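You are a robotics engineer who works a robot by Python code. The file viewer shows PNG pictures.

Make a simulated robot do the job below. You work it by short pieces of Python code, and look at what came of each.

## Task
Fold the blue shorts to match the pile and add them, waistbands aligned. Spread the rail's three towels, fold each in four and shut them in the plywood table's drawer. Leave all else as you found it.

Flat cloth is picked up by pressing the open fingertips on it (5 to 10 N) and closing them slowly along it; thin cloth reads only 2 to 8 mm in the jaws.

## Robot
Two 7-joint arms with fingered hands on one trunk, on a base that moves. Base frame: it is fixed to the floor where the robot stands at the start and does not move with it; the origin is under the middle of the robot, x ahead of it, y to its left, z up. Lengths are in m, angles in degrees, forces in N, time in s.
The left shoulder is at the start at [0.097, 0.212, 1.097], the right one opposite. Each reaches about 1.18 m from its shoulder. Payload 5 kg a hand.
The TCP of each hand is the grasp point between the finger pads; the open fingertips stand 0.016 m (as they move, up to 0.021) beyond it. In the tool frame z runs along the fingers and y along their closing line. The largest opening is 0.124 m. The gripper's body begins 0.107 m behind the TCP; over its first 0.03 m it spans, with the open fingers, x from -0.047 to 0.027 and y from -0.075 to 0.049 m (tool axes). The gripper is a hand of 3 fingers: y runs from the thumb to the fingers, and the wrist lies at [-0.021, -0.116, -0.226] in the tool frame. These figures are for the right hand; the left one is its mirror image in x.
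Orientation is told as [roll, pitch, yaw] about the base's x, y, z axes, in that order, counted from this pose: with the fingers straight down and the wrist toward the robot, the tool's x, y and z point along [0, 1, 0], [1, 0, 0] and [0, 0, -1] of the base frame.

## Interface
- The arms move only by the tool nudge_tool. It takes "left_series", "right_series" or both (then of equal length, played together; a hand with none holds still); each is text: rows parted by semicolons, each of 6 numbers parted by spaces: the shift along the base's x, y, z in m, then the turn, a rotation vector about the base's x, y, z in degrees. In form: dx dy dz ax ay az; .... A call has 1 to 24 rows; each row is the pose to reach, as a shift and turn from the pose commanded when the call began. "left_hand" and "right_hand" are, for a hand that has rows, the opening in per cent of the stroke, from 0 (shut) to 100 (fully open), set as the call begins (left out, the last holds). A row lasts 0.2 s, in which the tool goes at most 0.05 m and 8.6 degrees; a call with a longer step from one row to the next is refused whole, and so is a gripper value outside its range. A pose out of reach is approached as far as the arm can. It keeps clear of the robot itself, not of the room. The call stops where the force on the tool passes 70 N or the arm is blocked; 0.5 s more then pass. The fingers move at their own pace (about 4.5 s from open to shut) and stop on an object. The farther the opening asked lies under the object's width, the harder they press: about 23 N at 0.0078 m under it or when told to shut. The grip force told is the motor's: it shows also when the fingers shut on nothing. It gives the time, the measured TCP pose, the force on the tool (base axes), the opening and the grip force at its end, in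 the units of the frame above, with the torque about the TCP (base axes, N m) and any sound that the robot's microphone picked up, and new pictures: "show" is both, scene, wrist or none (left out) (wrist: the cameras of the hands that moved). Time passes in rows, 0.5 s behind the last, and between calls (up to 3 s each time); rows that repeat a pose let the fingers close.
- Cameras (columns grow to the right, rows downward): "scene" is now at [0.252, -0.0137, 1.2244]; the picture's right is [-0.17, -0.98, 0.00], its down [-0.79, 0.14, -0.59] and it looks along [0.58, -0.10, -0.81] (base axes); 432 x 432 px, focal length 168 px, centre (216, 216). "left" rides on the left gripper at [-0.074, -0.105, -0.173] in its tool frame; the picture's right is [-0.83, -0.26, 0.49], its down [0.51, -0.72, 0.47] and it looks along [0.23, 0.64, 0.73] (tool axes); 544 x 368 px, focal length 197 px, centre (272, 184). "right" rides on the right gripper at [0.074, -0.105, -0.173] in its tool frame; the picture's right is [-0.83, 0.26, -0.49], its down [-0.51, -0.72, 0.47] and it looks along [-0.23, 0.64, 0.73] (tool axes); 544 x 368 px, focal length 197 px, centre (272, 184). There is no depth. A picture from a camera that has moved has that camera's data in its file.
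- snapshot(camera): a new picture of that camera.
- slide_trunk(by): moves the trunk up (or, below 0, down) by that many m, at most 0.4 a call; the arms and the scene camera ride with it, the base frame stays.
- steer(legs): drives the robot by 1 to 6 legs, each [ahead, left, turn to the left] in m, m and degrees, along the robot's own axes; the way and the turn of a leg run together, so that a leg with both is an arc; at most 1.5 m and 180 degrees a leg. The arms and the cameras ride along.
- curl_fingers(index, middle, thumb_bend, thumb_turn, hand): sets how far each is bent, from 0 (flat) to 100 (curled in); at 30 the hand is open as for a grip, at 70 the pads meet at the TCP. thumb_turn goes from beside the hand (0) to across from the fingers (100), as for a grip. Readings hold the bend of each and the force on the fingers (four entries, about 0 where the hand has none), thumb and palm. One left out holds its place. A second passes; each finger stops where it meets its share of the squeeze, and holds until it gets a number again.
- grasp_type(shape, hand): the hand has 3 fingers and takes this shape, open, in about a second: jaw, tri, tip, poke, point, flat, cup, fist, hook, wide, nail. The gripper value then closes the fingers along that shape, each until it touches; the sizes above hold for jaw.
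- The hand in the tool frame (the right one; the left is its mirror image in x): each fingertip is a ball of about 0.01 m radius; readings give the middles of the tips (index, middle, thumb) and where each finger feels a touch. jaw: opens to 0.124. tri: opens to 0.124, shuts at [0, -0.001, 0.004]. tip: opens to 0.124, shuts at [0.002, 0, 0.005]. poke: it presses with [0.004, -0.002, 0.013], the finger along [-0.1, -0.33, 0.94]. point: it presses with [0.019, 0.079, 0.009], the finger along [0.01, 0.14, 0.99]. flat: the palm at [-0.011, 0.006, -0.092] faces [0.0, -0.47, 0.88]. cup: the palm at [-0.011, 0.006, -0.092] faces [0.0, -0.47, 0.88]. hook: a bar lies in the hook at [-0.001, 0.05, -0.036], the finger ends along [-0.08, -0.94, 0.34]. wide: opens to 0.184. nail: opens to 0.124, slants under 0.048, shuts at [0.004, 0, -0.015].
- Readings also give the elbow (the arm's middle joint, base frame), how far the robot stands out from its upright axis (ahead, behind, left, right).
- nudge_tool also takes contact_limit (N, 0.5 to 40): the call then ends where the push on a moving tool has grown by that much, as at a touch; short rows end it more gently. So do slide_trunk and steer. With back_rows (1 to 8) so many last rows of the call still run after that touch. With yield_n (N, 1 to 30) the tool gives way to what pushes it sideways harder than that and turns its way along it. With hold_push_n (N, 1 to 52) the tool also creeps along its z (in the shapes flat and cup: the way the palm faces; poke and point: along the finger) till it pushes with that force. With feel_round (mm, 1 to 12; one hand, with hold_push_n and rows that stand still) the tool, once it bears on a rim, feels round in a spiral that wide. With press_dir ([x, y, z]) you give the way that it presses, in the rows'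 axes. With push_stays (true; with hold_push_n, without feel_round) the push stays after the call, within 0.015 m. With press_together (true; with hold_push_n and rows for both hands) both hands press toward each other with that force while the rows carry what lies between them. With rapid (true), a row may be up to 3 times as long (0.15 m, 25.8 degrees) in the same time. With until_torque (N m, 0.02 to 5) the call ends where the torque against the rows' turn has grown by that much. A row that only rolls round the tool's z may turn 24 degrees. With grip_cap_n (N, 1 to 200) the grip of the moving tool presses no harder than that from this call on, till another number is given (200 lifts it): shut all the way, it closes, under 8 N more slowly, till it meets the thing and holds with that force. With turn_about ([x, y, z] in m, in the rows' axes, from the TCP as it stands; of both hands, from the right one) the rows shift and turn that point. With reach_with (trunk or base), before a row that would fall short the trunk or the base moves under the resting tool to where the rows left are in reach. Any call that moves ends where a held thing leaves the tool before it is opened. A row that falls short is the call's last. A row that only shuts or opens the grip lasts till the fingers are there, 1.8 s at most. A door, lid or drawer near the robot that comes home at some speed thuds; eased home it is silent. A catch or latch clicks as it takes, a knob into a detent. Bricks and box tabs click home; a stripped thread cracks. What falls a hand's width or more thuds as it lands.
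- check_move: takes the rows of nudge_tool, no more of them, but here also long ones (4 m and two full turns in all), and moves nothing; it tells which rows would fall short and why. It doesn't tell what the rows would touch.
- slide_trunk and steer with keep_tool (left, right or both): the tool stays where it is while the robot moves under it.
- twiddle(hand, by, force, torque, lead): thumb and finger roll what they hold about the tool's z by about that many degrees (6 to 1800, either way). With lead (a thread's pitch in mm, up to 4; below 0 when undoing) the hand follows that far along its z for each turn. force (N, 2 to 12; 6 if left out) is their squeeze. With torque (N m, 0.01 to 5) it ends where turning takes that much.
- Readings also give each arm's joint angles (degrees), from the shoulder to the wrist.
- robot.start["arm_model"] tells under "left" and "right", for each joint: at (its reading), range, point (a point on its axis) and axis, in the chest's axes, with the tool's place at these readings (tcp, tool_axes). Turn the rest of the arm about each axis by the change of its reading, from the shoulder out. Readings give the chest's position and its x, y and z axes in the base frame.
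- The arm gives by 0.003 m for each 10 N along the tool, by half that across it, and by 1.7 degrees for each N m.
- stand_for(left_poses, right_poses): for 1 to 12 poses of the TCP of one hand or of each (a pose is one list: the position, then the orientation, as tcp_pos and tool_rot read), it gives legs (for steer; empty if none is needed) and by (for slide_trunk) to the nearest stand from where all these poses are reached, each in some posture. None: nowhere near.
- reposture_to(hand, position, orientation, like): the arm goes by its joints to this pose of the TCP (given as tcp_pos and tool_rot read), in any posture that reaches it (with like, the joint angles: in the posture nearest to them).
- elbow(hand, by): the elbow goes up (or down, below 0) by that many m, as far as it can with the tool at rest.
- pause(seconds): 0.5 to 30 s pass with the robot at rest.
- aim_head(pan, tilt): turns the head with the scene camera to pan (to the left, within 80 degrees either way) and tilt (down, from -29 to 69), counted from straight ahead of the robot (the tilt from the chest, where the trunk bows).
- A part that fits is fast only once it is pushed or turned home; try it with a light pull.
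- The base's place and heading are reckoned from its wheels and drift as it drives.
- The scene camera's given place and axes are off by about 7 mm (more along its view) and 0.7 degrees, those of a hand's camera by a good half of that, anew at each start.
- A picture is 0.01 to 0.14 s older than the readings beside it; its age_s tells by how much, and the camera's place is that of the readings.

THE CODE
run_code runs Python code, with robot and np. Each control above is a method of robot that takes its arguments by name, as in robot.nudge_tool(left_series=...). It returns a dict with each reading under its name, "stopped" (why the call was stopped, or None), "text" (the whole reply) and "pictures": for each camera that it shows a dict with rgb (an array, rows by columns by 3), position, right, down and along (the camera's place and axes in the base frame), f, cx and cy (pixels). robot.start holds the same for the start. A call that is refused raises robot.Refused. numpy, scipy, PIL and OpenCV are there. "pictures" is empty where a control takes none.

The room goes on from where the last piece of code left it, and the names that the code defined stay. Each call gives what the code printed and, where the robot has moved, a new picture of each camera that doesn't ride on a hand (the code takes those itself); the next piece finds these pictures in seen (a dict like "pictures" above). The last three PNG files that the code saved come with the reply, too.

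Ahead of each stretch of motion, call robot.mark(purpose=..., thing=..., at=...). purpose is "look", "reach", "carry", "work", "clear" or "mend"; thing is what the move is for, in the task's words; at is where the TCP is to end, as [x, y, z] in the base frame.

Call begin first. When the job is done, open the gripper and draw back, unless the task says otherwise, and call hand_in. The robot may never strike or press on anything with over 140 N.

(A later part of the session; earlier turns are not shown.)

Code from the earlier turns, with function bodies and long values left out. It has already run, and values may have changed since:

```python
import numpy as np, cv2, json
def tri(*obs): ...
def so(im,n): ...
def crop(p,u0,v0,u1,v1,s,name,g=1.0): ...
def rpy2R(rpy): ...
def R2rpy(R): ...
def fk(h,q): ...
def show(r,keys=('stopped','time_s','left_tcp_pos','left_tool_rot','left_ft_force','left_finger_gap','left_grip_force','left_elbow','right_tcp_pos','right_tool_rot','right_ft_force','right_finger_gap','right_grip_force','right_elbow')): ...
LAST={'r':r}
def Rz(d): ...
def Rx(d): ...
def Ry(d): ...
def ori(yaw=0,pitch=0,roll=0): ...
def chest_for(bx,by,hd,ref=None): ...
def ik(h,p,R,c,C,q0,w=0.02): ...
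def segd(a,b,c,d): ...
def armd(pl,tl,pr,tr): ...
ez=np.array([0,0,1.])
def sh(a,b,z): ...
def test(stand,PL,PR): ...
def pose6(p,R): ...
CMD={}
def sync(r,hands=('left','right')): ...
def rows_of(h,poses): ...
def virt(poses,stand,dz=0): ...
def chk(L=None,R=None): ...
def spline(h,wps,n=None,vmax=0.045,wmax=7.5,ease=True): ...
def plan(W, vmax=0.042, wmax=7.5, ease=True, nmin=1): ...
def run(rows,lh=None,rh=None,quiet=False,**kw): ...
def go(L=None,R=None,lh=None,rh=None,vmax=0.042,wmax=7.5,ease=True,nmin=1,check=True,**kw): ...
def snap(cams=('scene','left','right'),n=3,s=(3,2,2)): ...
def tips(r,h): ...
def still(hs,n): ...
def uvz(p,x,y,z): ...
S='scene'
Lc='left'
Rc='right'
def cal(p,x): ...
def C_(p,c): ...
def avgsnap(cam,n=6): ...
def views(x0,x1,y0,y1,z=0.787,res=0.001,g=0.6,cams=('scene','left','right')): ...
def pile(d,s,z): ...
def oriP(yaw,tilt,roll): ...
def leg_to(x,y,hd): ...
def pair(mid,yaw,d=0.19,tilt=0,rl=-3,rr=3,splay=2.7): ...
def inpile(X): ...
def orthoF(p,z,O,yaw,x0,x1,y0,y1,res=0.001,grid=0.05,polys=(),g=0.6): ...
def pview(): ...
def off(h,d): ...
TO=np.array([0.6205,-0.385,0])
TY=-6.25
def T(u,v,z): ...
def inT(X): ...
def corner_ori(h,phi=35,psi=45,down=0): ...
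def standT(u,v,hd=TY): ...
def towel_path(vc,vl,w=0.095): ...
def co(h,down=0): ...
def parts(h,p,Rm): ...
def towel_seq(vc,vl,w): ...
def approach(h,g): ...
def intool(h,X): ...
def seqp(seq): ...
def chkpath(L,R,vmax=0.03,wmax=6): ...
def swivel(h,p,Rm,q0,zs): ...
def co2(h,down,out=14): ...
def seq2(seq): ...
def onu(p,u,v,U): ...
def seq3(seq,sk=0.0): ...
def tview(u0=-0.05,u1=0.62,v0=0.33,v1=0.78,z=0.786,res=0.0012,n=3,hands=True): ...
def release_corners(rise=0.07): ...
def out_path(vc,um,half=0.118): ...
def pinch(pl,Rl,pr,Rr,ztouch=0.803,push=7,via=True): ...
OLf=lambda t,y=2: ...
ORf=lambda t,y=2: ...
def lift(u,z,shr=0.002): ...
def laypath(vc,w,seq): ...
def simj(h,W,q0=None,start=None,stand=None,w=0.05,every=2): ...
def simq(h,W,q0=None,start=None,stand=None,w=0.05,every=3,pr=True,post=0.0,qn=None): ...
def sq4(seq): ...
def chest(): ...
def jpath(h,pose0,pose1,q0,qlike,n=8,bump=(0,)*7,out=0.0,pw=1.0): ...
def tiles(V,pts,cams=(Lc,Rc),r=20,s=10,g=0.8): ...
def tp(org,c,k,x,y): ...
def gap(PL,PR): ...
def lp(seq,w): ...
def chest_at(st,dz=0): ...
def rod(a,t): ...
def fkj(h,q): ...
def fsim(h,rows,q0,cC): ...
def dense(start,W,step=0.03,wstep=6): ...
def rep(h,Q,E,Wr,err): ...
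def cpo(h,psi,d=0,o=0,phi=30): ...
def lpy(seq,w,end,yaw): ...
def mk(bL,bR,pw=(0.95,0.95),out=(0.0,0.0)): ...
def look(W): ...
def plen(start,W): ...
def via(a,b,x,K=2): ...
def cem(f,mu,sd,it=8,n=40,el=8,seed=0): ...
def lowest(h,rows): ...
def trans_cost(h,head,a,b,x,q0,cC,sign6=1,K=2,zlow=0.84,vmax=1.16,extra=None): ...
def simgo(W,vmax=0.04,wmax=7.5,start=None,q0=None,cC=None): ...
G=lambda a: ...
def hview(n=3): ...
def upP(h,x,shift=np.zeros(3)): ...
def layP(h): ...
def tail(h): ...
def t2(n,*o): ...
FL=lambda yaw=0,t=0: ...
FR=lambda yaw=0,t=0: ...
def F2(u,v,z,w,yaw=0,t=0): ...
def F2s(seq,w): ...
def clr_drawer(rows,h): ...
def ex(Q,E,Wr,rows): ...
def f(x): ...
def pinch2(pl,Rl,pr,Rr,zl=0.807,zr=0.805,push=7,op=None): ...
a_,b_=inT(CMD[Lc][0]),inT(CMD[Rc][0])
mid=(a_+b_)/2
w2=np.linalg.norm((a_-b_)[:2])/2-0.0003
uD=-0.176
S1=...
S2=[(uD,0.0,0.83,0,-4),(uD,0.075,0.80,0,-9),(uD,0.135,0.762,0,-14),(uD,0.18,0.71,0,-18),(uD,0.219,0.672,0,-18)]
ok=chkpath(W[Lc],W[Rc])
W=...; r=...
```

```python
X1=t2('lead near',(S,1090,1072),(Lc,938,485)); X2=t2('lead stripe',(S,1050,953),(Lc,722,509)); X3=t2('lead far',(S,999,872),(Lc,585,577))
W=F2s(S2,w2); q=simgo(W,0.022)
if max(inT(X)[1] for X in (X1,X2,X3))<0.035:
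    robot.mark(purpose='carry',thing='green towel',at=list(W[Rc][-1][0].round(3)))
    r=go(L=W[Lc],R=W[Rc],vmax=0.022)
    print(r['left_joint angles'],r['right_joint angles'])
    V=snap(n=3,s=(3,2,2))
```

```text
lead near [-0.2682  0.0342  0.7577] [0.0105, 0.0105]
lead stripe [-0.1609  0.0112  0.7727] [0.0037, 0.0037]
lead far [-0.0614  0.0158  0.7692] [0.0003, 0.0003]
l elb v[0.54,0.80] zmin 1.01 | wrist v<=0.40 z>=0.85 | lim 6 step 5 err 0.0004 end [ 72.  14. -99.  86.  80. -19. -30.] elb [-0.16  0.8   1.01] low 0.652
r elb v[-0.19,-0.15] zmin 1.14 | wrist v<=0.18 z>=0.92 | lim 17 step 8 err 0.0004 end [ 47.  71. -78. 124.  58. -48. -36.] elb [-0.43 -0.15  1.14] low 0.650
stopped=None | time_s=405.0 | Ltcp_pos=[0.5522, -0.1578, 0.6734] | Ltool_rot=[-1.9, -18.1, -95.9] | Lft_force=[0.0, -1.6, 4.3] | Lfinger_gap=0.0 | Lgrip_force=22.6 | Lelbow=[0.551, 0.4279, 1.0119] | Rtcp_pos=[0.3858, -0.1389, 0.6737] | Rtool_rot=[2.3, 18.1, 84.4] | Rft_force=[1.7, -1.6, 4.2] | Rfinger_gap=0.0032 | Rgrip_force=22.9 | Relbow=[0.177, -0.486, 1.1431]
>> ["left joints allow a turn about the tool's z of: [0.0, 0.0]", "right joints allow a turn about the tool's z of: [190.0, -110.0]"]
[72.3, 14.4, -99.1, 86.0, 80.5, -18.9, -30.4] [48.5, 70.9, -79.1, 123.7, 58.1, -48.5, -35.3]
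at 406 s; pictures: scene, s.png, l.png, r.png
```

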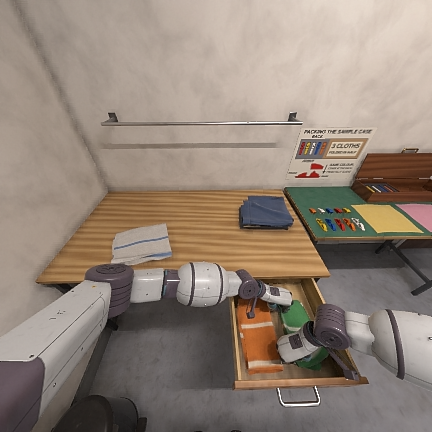

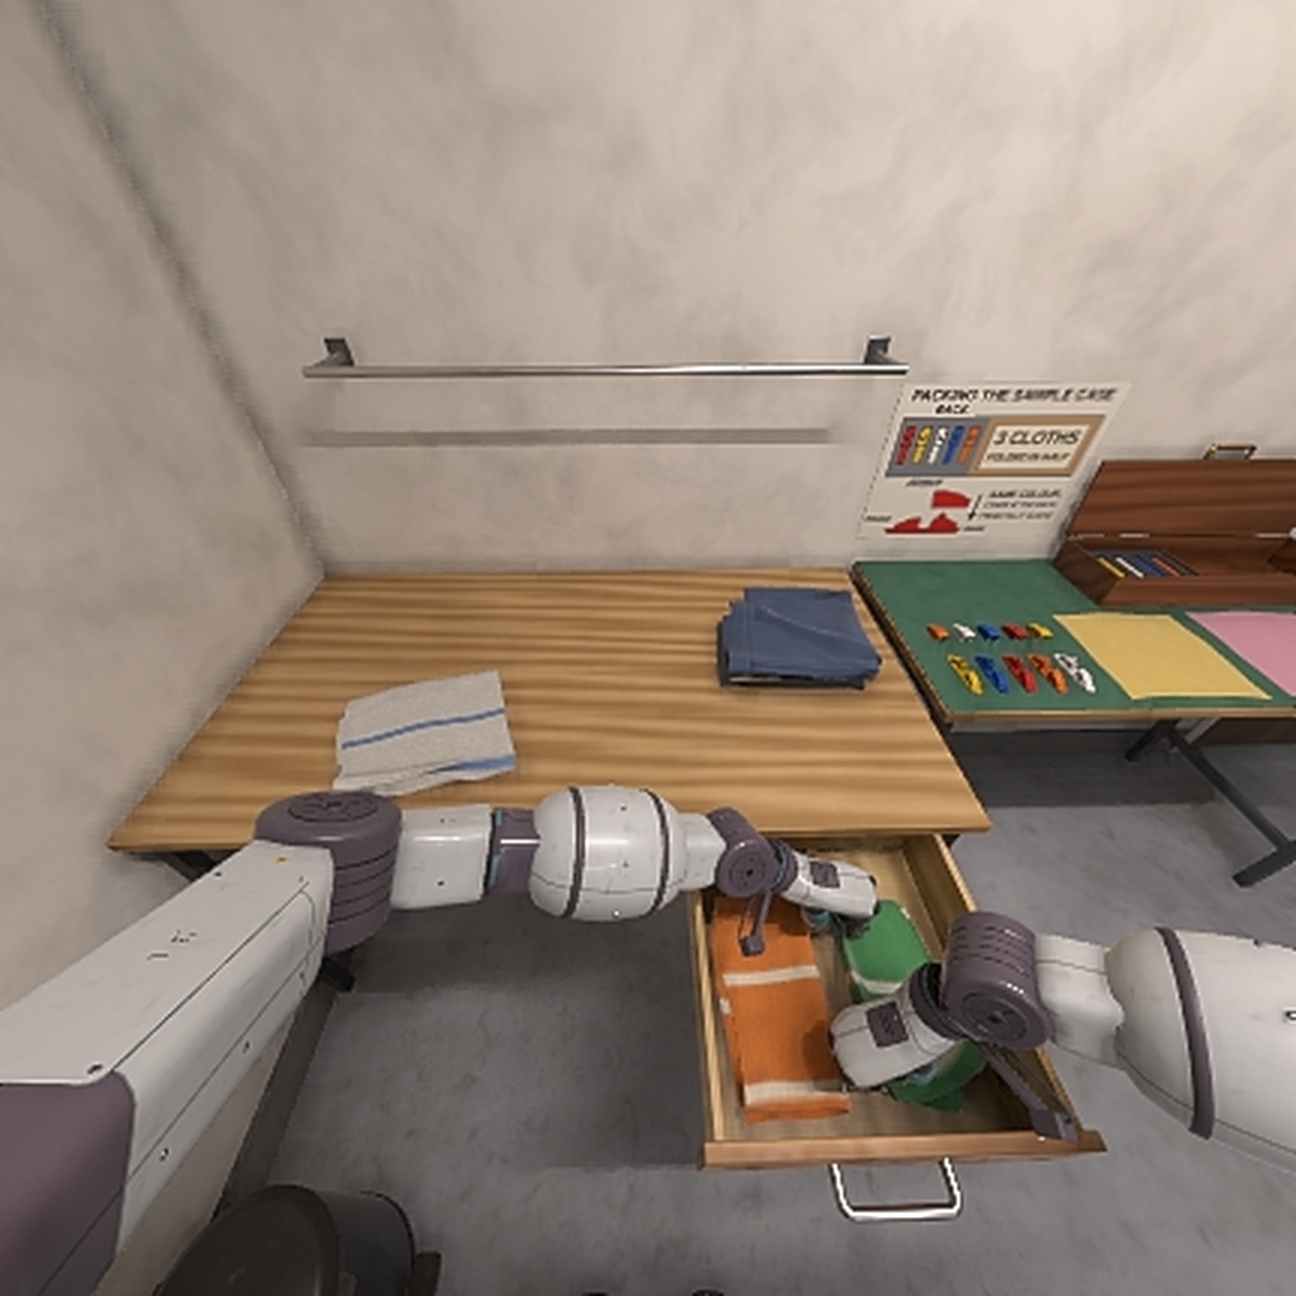

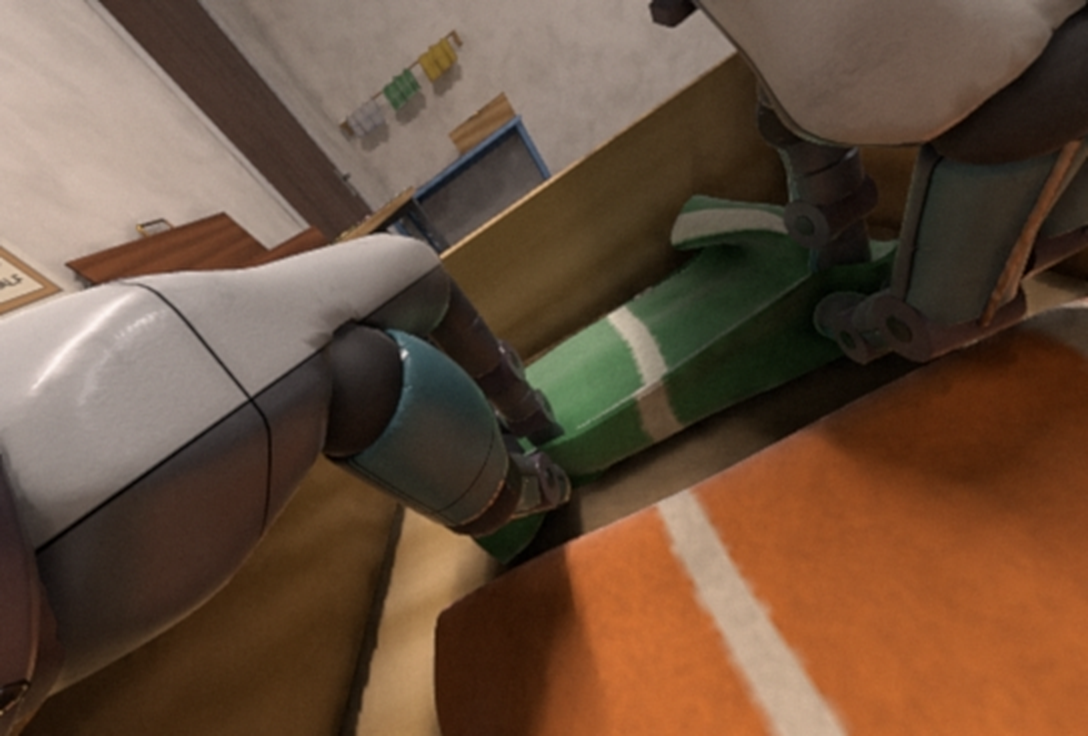

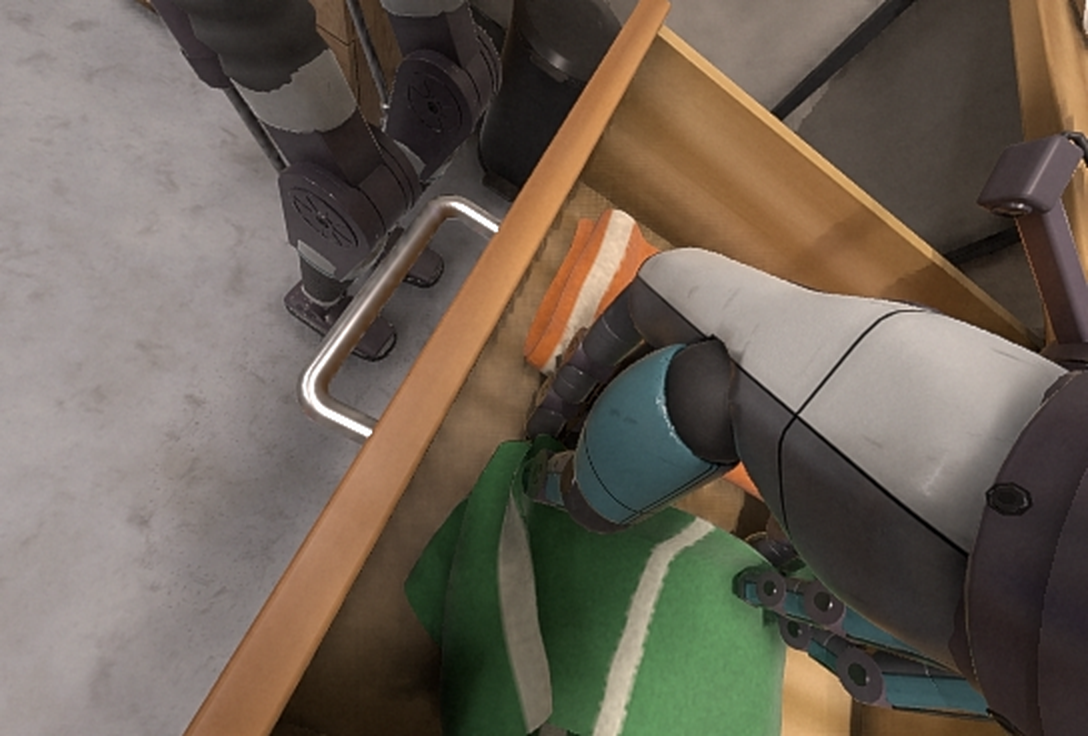

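```python
robot.mark(purpose='clear',thing='green towel',at=list(F2(uD,0.23,0.79,w2)[Rc][0].round(3)))
r=run({h:[(CMD[h][0]+0.002*ez*i,CMD[h][1]) for i in (1,2,3,4,4.5)] for h in (Lc,Rc)},lh=24,rh=24)
W=F2s([(uD,0.226,0.72,0,-15),(uD+0.005,0.25,0.79,0,-8),(-0.13,0.33,0.86,2,-3)],0.085)
q=simgo(W,0.03)
r=go(L=W[Lc],R=W[Rc],vmax=0.028)
if r:
    print(r['left_joint angles'],r['right_joint angles'])
    V=snap(n=4,s=(3,2,2)); crop(V[S],222,268,380,400,7,'s.png',0.7)
```

```text
stopped=None | time_s=407.1 | Ltcp_pos=[0.5529, -0.1566, 0.681] | Ltool_rot=[-1.9, -17.9, -95.9] | Lft_force=[1.1, -0.6, 0.0] | Lfinger_gap=0.0312 | Lgrip_force=0.1 | Lelbow=[0.5531, 0.431, 1.0151] | Rtcp_pos=[0.3862, -0.1384, 0.6807] | Rtool_rot=[2.3, 17.9, 84.3] | Rft_force=[-0.2, -0.2, 0.1] | Rfinger_gap=0.0296 | Rgrip_force=0.0 | Relbow=[0.176, -0.488, 1.1468]
>> ["left joints allow a turn about the tool's z of: [0.0, 0.0]", "right joints allow a turn about the tool's z of: [190.0, -110.0]"]
l elb v[0.81,0.89] zmin 1.02 | wrist v<=0.46 z>=0.88 | lim 38 step 7 err 0.0002 end [ 89.  26. -94. 106.  75. -44.  -8.] elb [-0.11  0.89  1.14] low 0.679
r elb v[-0.17,-0.15] zmin 1.16 | wrist v<=0.22 z>=0.95 | lim 7 step 5 err 0.0003 end [ 60.  72. -70. 136.  80. -53. -36.] elb [-0.4  -0.15  1.18] low 0.677
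stopped=None | time_s=409.5 | Ltcp_pos=[0.6124, -0.0488, 0.8602] | Ltool_rot=[-2.0, -3.1, -94.3] | Lft_force=[-0.1, -0.4, -0.2] | Lfinger_gap=0.0312 | Lgrip_force=0.0 | Lelbow=[0.6071, 0.5119, 1.143] | Rtcp_pos=[0.4415, -0.037, 0.8605] | Rtool_rot=[2.1, 3.0, 85.5] | Rft_force=[-0.3, -0.2, -0.1] | Rfinger_gap=0.0296 | Rgrip_force=0.0 | Relbow=[0.2059, -0.493, 1.177]
>> ["left joints allow a turn about the tool's z of: [170.0, -70.0]", "right joints allow a turn about the tool's z of: [30.0, -110.0]"]
[89.1, 25.6, -93.7, 106.1, 75.6, -43.7, -8.8] [60.4, 72.0, -70.4, 136.2, 80.4, -52.9, -35.4]
at 409 s; pictures: scene, l.png, r.png, s.png
```

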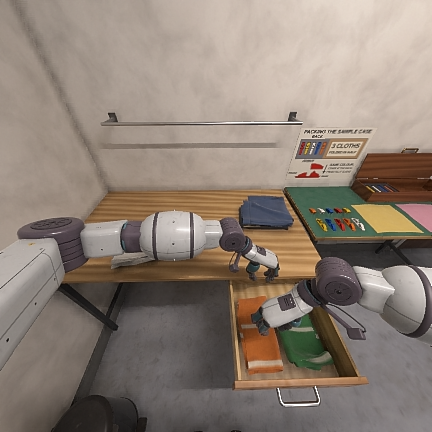

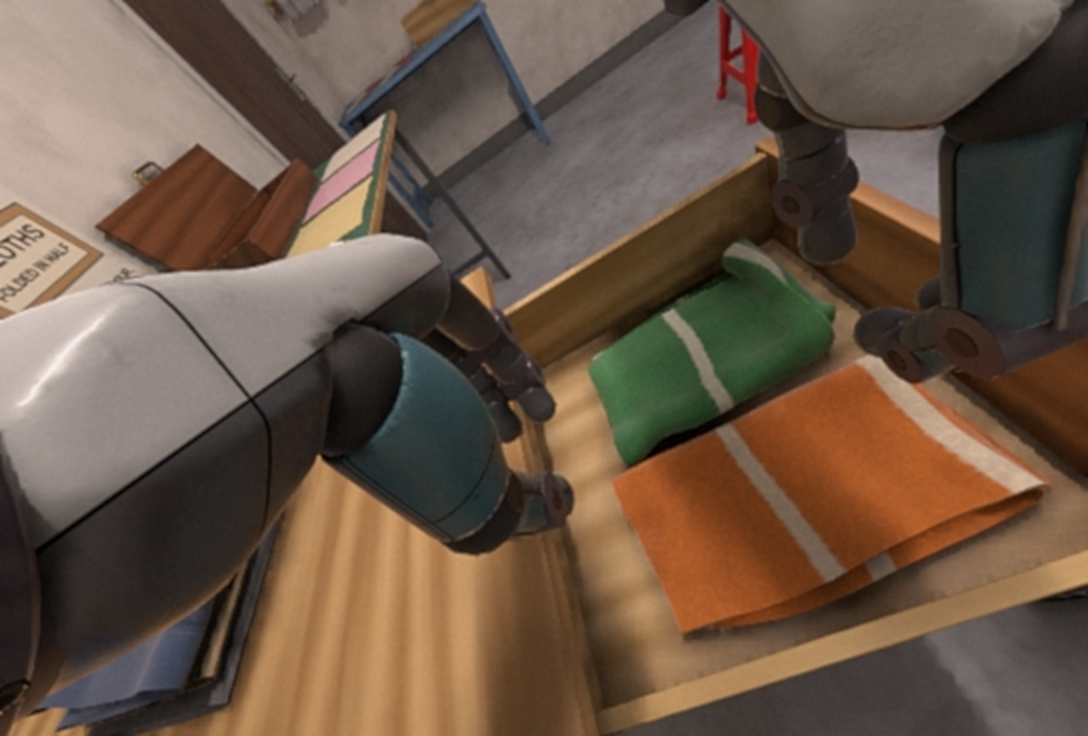

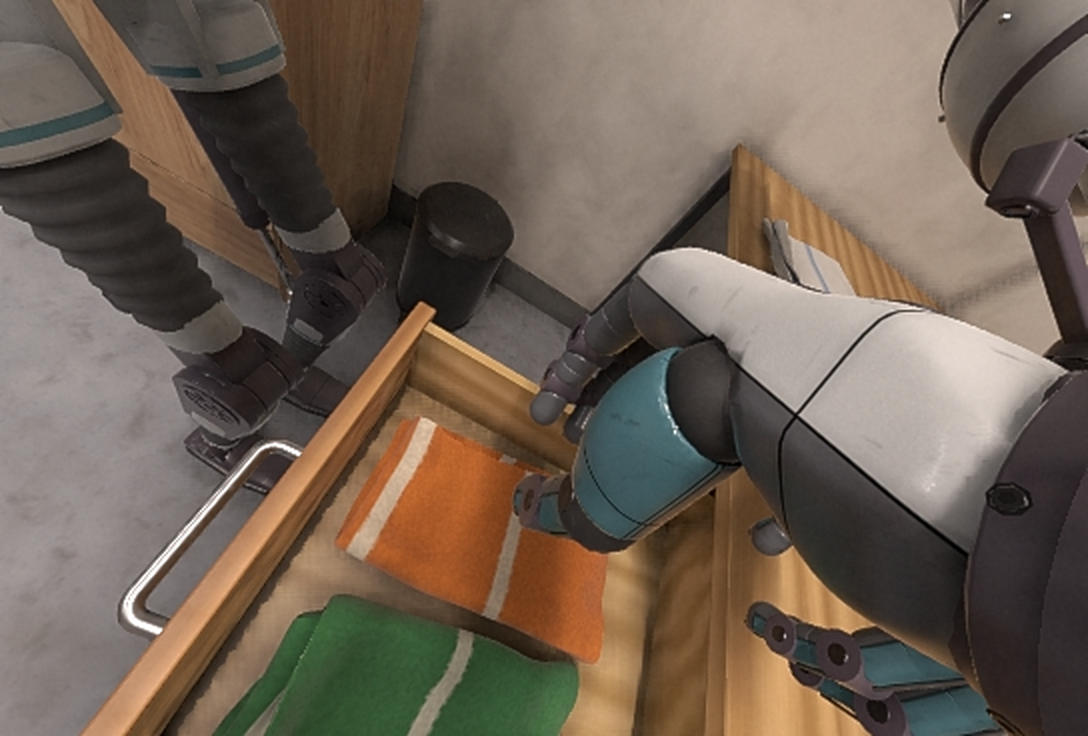

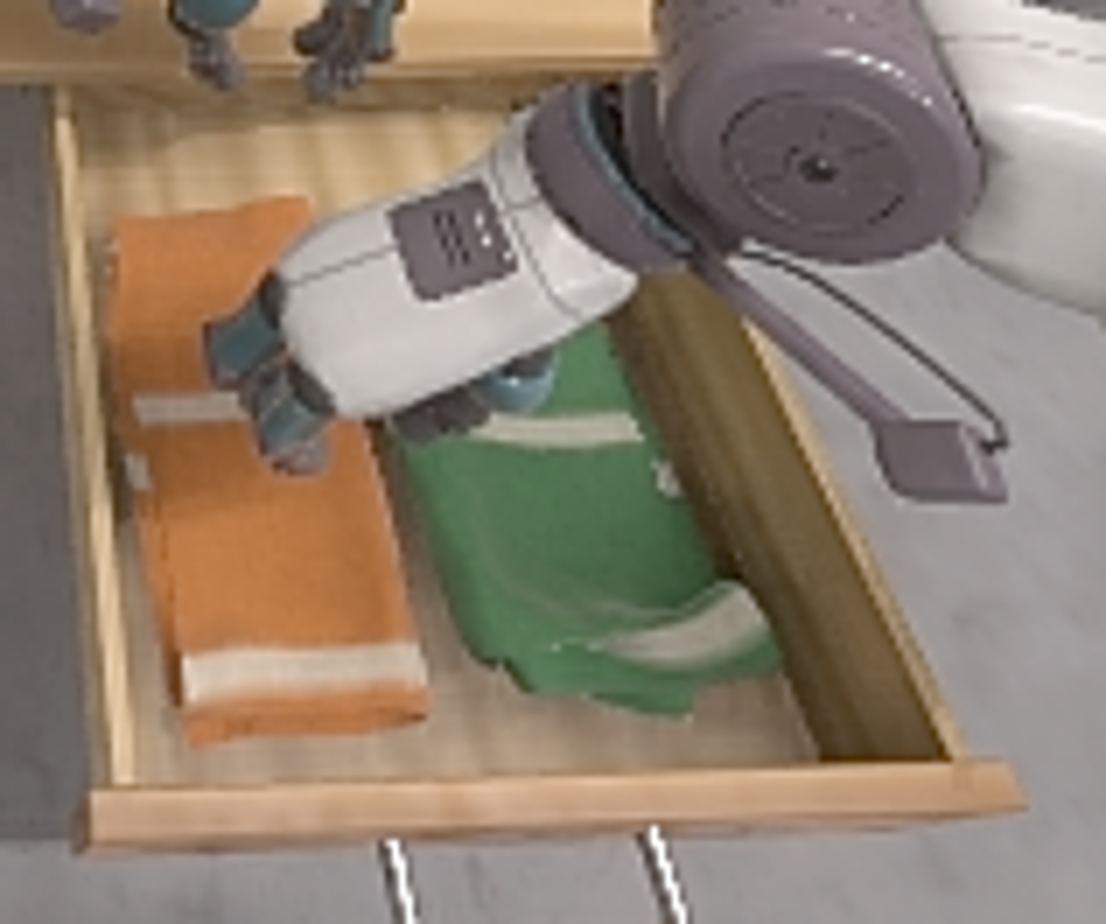

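```python
V={c:avgsnap(c,8) for c in (S,Lc,Rc)}
crop(V[Lc],280,105,440,245,7,'a.png',0.6)
def sc(x,y): return (V[S],222+x/7,268+y/7)
def lc(x,y): return (V[Lc],x/2,y/2)
for n_,o in (('tube end top',(sc(735,583),lc(731,247))),('tube end outer',(sc(778,655),lc(750,241))),('green stripe right',(sc(643,428),lc(668,311))),('orange stripe L',(sc(136,410),lc(834,578))),('orange near L',(sc(186,675),lc(1033,484))),('orange near R',(sc(420,662),lc(866,358)))):
    X,e=tri(*o); print(n_,inT(X).round(3),e)
X,e=tri(lc(728,408),(V[Rc],466/2,632/2)); print('green ridge',inT(X).round(3),e)
X,e=tri(lc(723,428),(V[Rc],493/2,615/2)); print('orange ridge',inT(X).round(3),e)
so(np.hstack([orthoF(V[c],0.66,TO,TY,-0.35,0.03,0.03,0.47,0.0009,g=0.7) for c in (S,Lc,Rc)]),'o.png')
```

```text
tube end top [-0.251  0.109  0.699] [0.0047, 0.0047]
tube end outer [-0.278  0.093  0.679] [0.0065, 0.0065]
green stripe right [-0.169  0.097  0.644] [0.004, 0.004]
orange stripe L [-0.157  0.403  0.659] [0.0051, 0.0051]
orange near L [-0.279  0.395  0.682] [0.0046, 0.0046]
orange near R [-0.275  0.271  0.667] [0.0047, 0.0047]
green ridge [-0.162  0.247  0.639] [0.0044, 0.0044]
orange ridge [-0.146  0.266  0.647] [0.0049, 0.0049]
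at 409 s; pictures: a.png, o.png
```

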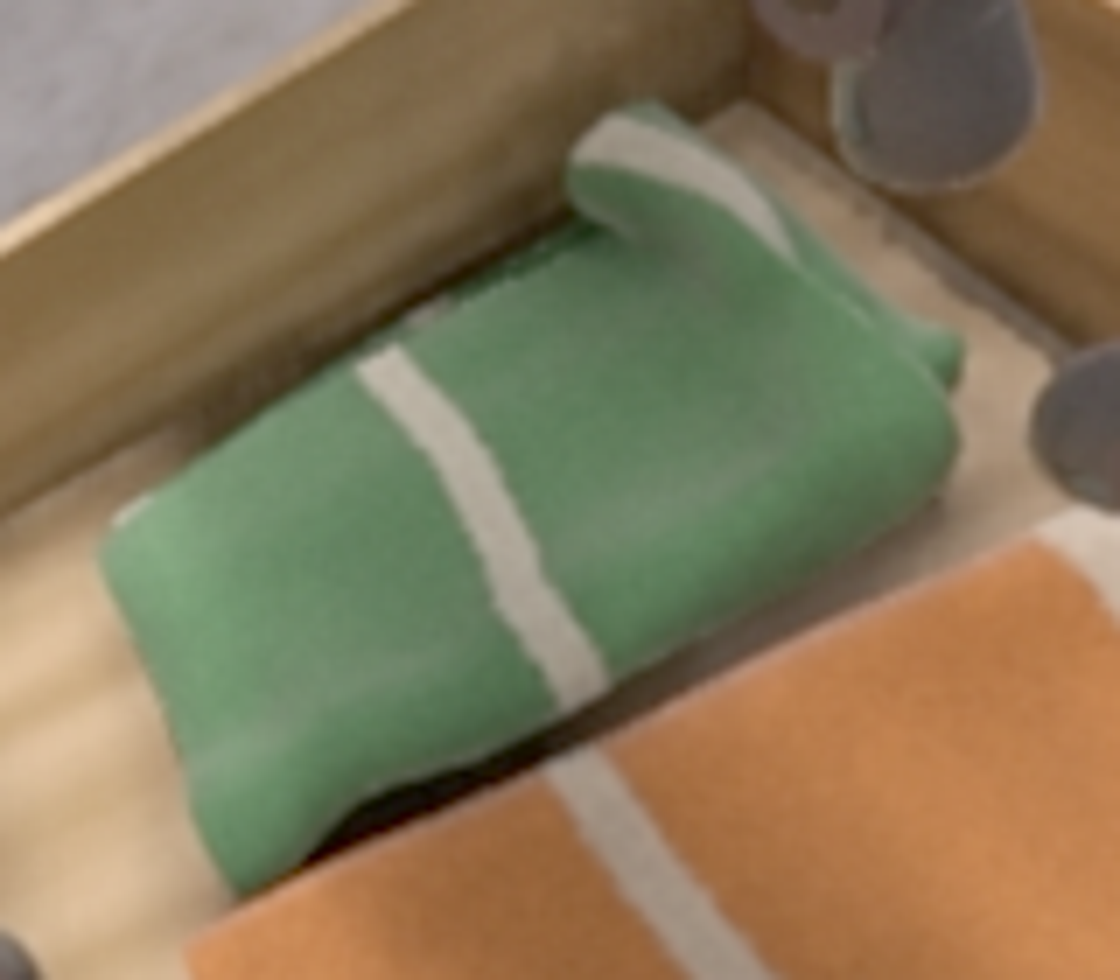

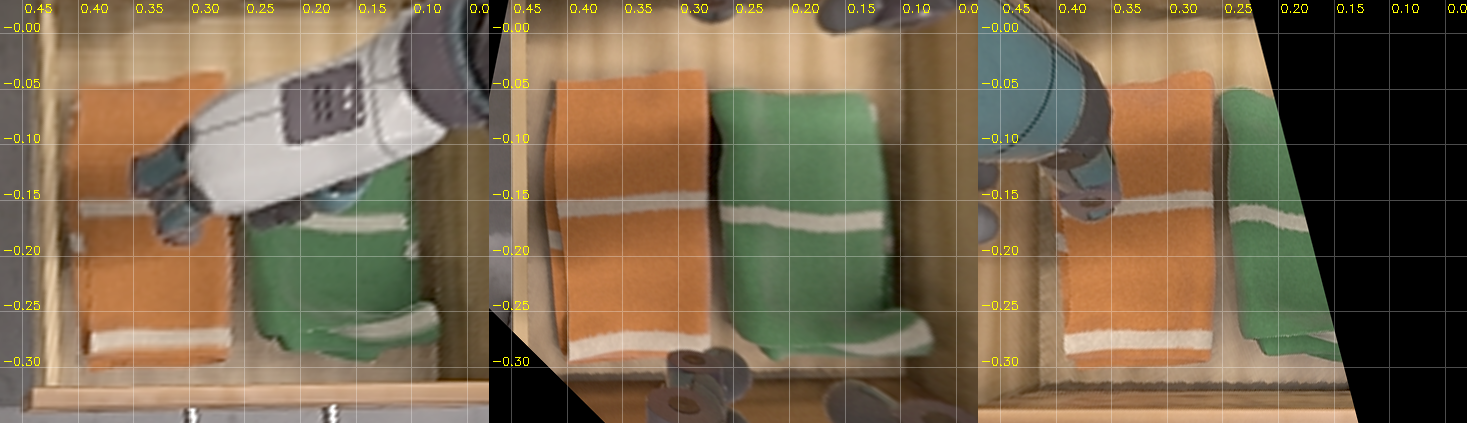

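```python
W=F2s([(-0.01,0.50,0.89,7,0),(0.12,0.74,0.89,14,0),(0.178,0.878,0.875,17,0)],0.085)
q=simgo(W,0.04); ok=chkpath(W[Lc],W[Rc]); print(ok)
if ok.startswith('every'):
    robot.mark(purpose='reach',thing='white towel',at=list(W[Rc][-1][0].round(3)))
    r=go(L=W[Lc],R=W[Rc],vmax=0.04,lh=44,rh=44)
    print(r['left_joint angles'],r['right_joint angles'],r['stands out'])
    V=tview(-0.02,0.38,0.68,1.10,z=0.79,res=0.0008,n=6); crop(V[S],222,268,380,400,7,'a.png',0.7)
```

```text
l elb v[0.90,1.05] zmin 1.15 | wrist v<=1.02 z>=1.08 | lim 38 step 7 err 0.0000 end [ 90.  45. -79.  50. 118. -69. -78.] elb [-0.18  1.03  1.19] low 0.859
r elb v[-0.14,0.39] zmin 1.07 | wrist v<=0.75 z>=1.09 | lim 9 step 8 err 0.0000 end [ 84.  -8. -72.  55.  87. -69. -54.] elb [-0.1   0.39  1.11] low 0.857
every row is in reach
stopped=None | time_s=413.5 | Ltcp_pos=[0.9763, 0.4841, 0.8754] | Ltool_rot=[-1.9, 0.0, -79.5] | Lft_force=[0.0, 0.1, 0.0] | Lfinger_gap=0.0536 | Lgrip_force=0.1 | Lelbow=[0.553, 0.6539, 1.1901] | Rtcp_pos=[0.8088, 0.4527, 0.8755] | Rtool_rot=[2.1, -0.1, 100.4] | Rft_force=[0.1, -0.3, -0.2] | Rfinger_gap=0.0516 | Rgrip_force=0.0 | Relbow=[0.5771, 0.0049, 1.1391]
>> ["left joints allow a turn about the tool's z of: [30.0, -70.0]", "right joints allow a turn about the tool's z of: [130.0, -30.0]"]
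[90.4, 44.4, -78.5, 50.2, 118.1, -69.6, -77.9] [88.6, -6.6, -81.0, 55.0, 96.3, -63.7, -53.2] [0.89, 0.26, 0.64, 0.28]
at 413 s; pictures: scene, o.png, h.png, a.png
```

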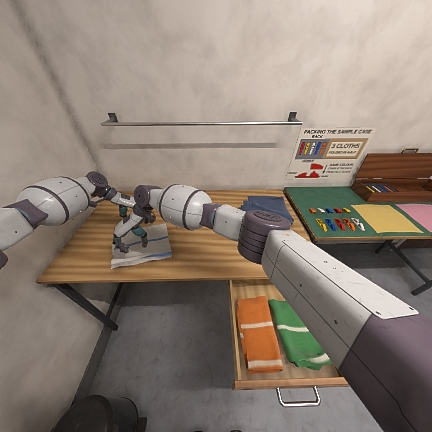

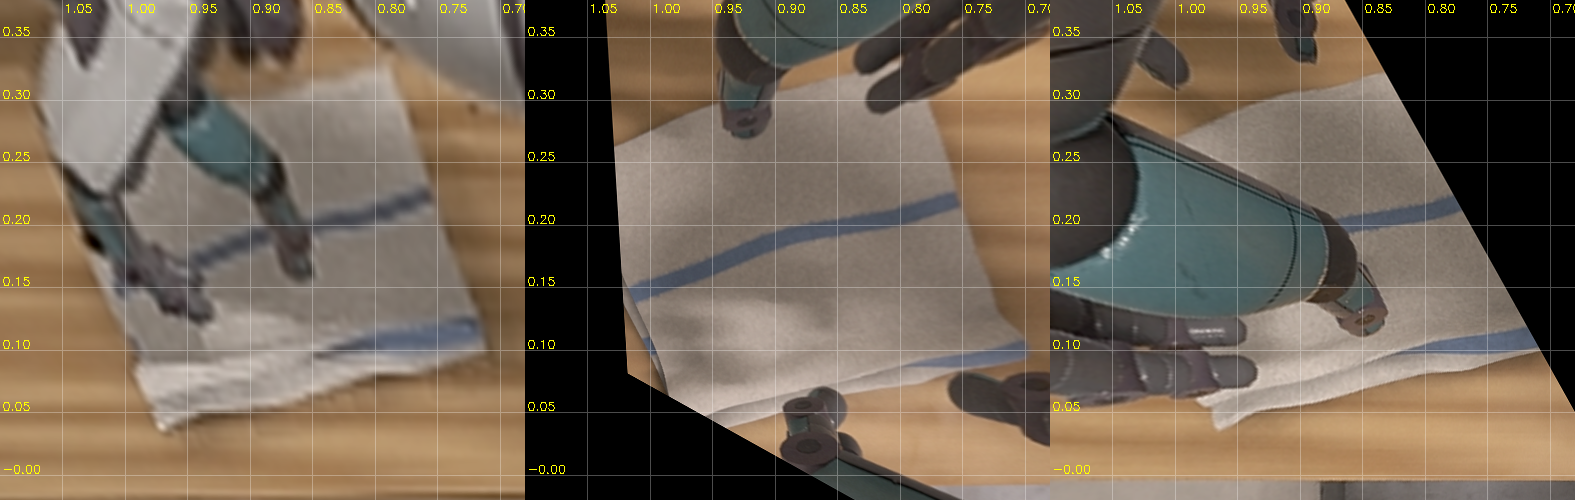

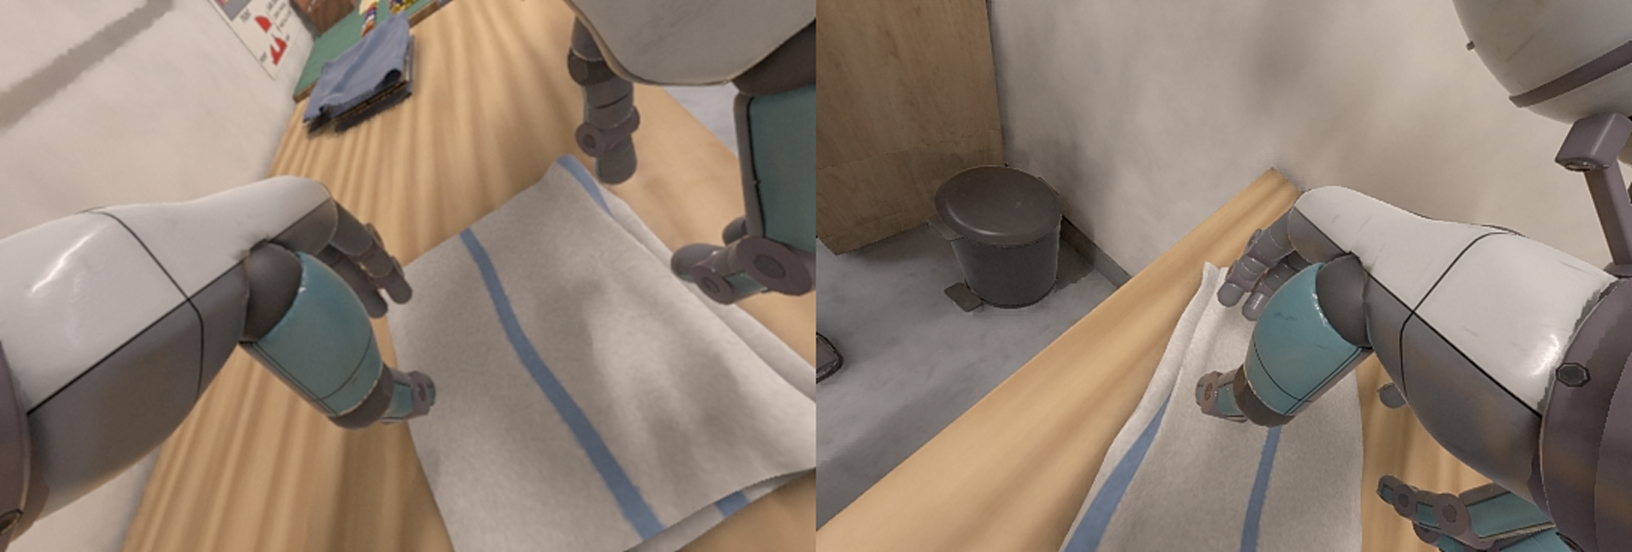

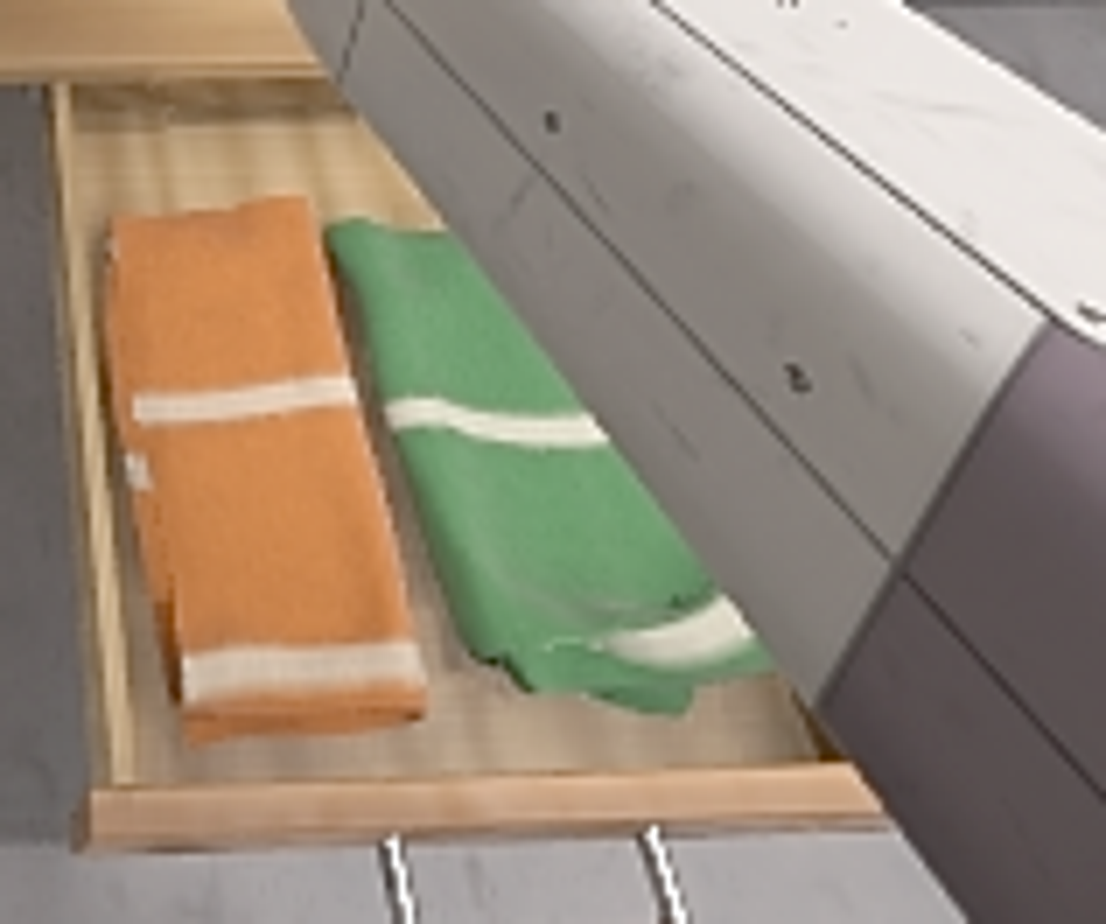

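```python
f_=np.array([np.cos(np.radians(17.5)),np.sin(np.radians(17.5))]); l_=np.array([-f_[1],f_[0]]); c_=np.array([0.184,0.884])+0.009*l_
pf,pn=c_+0.080*f_,c_-0.084*f_; print(pf,pn)
robot.mark(purpose='work',thing='white towel',at=list(T(*pn,0.803).round(3)))
r=pinch2(T(*pf,0),FL(17.5),T(*pn,0),FR(17.5),zl=0.808,zr=0.809)
V=tview(-0.02,0.38,0.68,1.10,z=0.79,res=0.0008,n=3)
```

```text
[0.2576 0.9166] [0.1012 0.8673]
stopped=None | time_s=415.1 | Ltcp_pos=[0.9767, 0.4981, 0.809] | Ltool_rot=[-2.0, 0.0, -79.0] | Lft_force=[-0.3, -0.1, 1.4] | Lfinger_gap=0.0536 | Lgrip_force=0.1 | Lelbow=[0.5579, 0.63, 1.1558] | Rtcp_pos=[0.8144, 0.4668, 0.8095] | Rtool_rot=[2.0, -0.1, 100.8] | Rft_force=[-0.1, -0.1, 0.0] | Rfinger_gap=0.0516 | Rgrip_force=0.0 | Relbow=[0.564, 0.0459, 1.1208]
>> ["left joints allow a turn about the tool's z of: [20.0, -50.0]", "right joints allow a turn about the tool's z of: [140.0, -20.0]"]
stopped=None | time_s=416.6 | Ltcp_pos=[0.9765, 0.4975, 0.8073] | Ltool_rot=[-1.8, -0.1, -79.0] | Lft_force=[0.2, -0.3, 7.2] | Lfinger_gap=0.0532 | Lgrip_force=0.1 | Lelbow=[0.558, 0.628, 1.1553] | Rtcp_pos=[0.8144, 0.4665, 0.8029] | Rtool_rot=[2.0, -0.3, 100.8] | Rft_force=[-0.7, 0.0, 5.3] | Rfinger_gap=0.0536 | Rgrip_force=0.1 | Relbow=[0.5609, 0.0489, 1.117]
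>> ["left joints allow a turn about the tool's z of: [20.0, -50.0]", "right joints allow a turn about the tool's z of: [140.0, -20.0]"]
stopped=None | time_s=420.6 | Ltcp_pos=[0.9767, 0.4982, 0.807] | Ltool_rot=[-1.8, 0.0, -78.9] | Lft_force=[-0.4, 0.8, 7.9] | Lfinger_gap=0.0016 | Lgrip_force=23.2 | Lelbow=[0.558, 0.628, 1.1553] | Rtcp_pos=[0.8148, 0.4669, 0.8026] | Rtool_rot=[1.9, -0.2, 100.8] | Rft_force=[0.5, 0.0, 7.1] | Rfinger_gap=0.006 | Rgrip_force=23.3 | Relbow=[0.5609, 0.05, 1.1171]
>> ["left joints allow a turn about the tool's z of: [20.0, -50.0]", "right joints allow a turn about the tool's z of: [140.0, -10.0]"]
[[-0.0086, 0.0073, 0.0054], [0.0149, 0.0048, 0.0054], [-0.0034, -0.0163, 0.003]] [[0.0088, 0.016, 0.005], [-0.0164, 0.0092, 0.0057], [-0.0007, -0.0101, 0.002]]
at 421 s; pictures: scene, o.png, h.png
```

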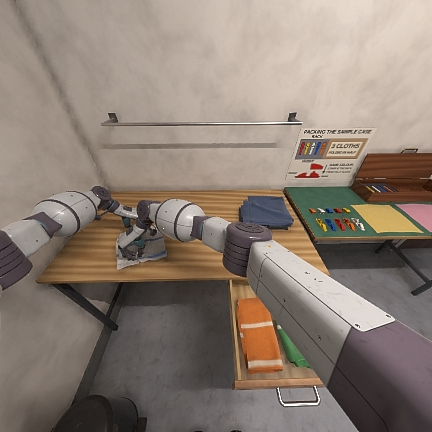

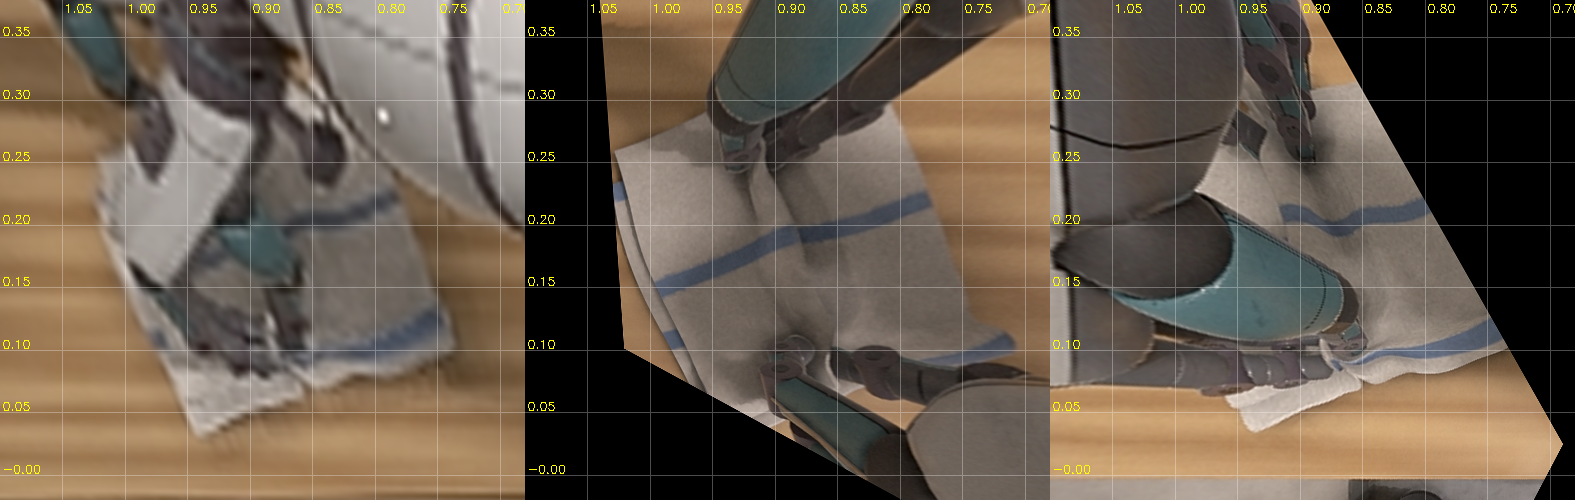

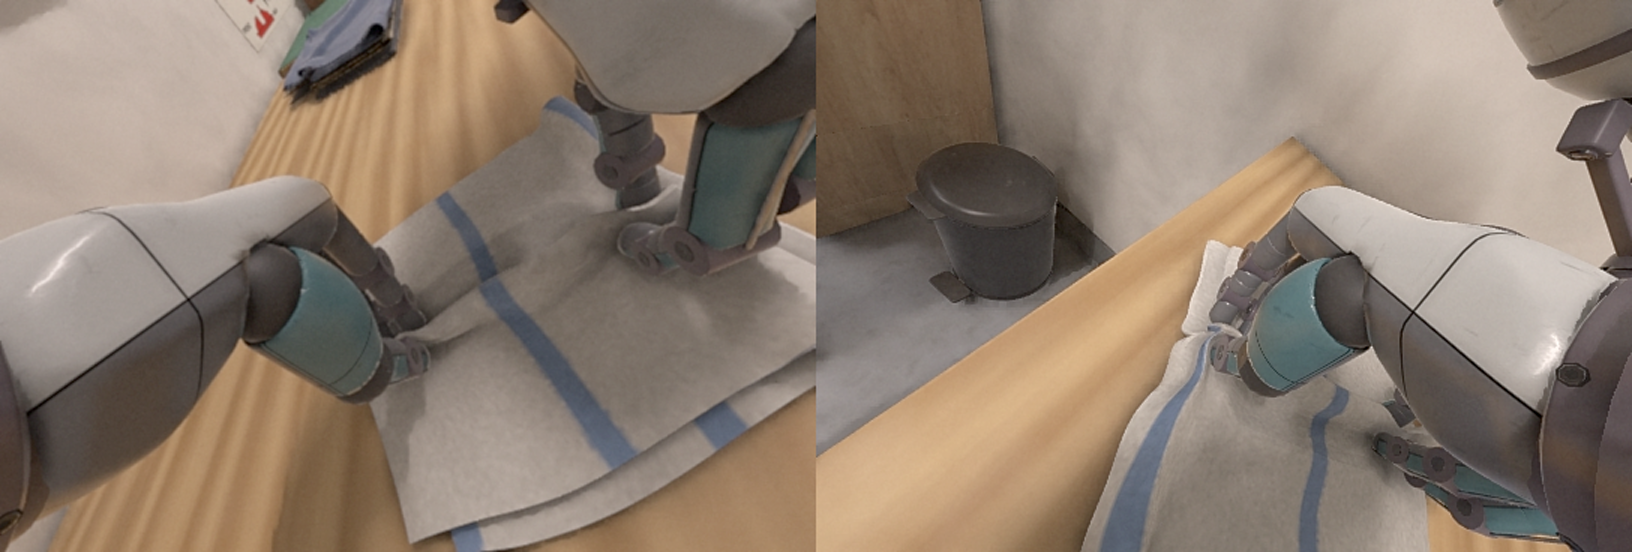

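```python
a_,b_=inT(CMD[Lc][0]),inT(CMD[Rc][0]); mid=(a_+b_)/2; w2=np.linalg.norm((a_-b_)[:2])/2+0.001; print(a_,b_,w2)
uD=-0.172
S1=[(mid[0],mid[1],0.85,17.3,0),(mid[0]-0.015,mid[1]-0.01,0.925,17,0),(0.03,0.73,0.95,9,0),(-0.12,0.575,0.925,2,0),(uD+0.003,0.542,0.872,0,2)]
S2=[(uD,0.51,0.83,0,4),(uD,0.43,0.80,0,9),(uD,0.37,0.768,0,15),(uD,0.325,0.728,0,21),(uD,0.288,0.697,0,24)]
W=F2s(S1+S2,w2); q=simgo(W,0.025); ok=chkpath(W[Lc],W[Rc]); print(ok)
for h in W:
    Q=fsim(h,plan(W,0.025)[h],LAST['r'][h+'_joint angles'],chest())[0]; print(Q.min(0).round(0),Q.max(0).round(0))
print(parts(Rc,*W[Rc][-1]))
if ok.startswith('every'):
    W=F2s(S1,w2)
    robot.mark(purpose='work',thing='white towel',at=list(W[Rc][-1][0].round(3)))
    r=go(L=W[Lc],R=W[Rc],vmax=0.026); sync(r)
    V=snap(n=2,s=(3,2,2))
```

```text
[0.2579 0.9167 0.807 ] [0.1004 0.868  0.8026] 0.08344892358302808
l elb v[0.72,1.10] zmin 1.07 | wrist v<=1.04 z>=0.95 | lim 23 step 5 err 0.0004 end [  82.    5. -101.   86.   65.  -63.   -3.] elb [-0.11  0.72  1.07] low 0.670
r elb v[-0.16,0.42] zmin 1.12 | wrist v<=0.77 z>=0.86 | lim 5 step 19 err 0.0003 end [  55.   73.  -92.  112.  149.  -31. -120.] elb [-0.43 -0.16  1.16] low 0.672
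every row is in reach
[  82.    5. -101.   43.   65.  -71.  -84.] [ 92.  57. -76. 121. 118. -49.  -3.]
[  55.  -11. -112.   45.   52.  -64. -120.] [ 94.  73. -83. 139. 149. -18.   7.]
{'cam': array([-0.325,  0.122,  0.815]), 'wrist': array([-0.229,  0.09 ,  0.855]), 'thumb': array([-0.256,  0.237,  0.671]), 'index': array([-0.264,  0.342,  0.716]), 'middle': array([-0.239,  0.342,  0.715]), 'knuckle': array([-0.252,  0.293,  0.809])}
stopped=None | time_s=427.3 | Ltcp_pos=[0.594, 0.1631, 0.8678] | Ltool_rot=[-1.9, 1.9, -96.4] | Lft_force=[-0.7, 0.3, -0.5] | Lfinger_gap=0.0 | Lgrip_force=23.1 | Lelbow=[0.5189, 0.689, 1.171] | Rtcp_pos=[0.4283, 0.1803, 0.8674] | Rtool_rot=[2.1, -1.6, 84.2] | Rft_force=[0.1, -0.2, -0.4] | Rfinger_gap=0.0048 | Rgrip_force=23.1 | Relbow=[0.4107, -0.3839, 1.131]
>> ["left joints allow a turn about the tool's z of: [180.0, -70.0]", "right joints allow a turn about the tool's z of: [20.0, -110.0]"]
at 429 s; pictures: scene, s.png, l.png, r.png
```

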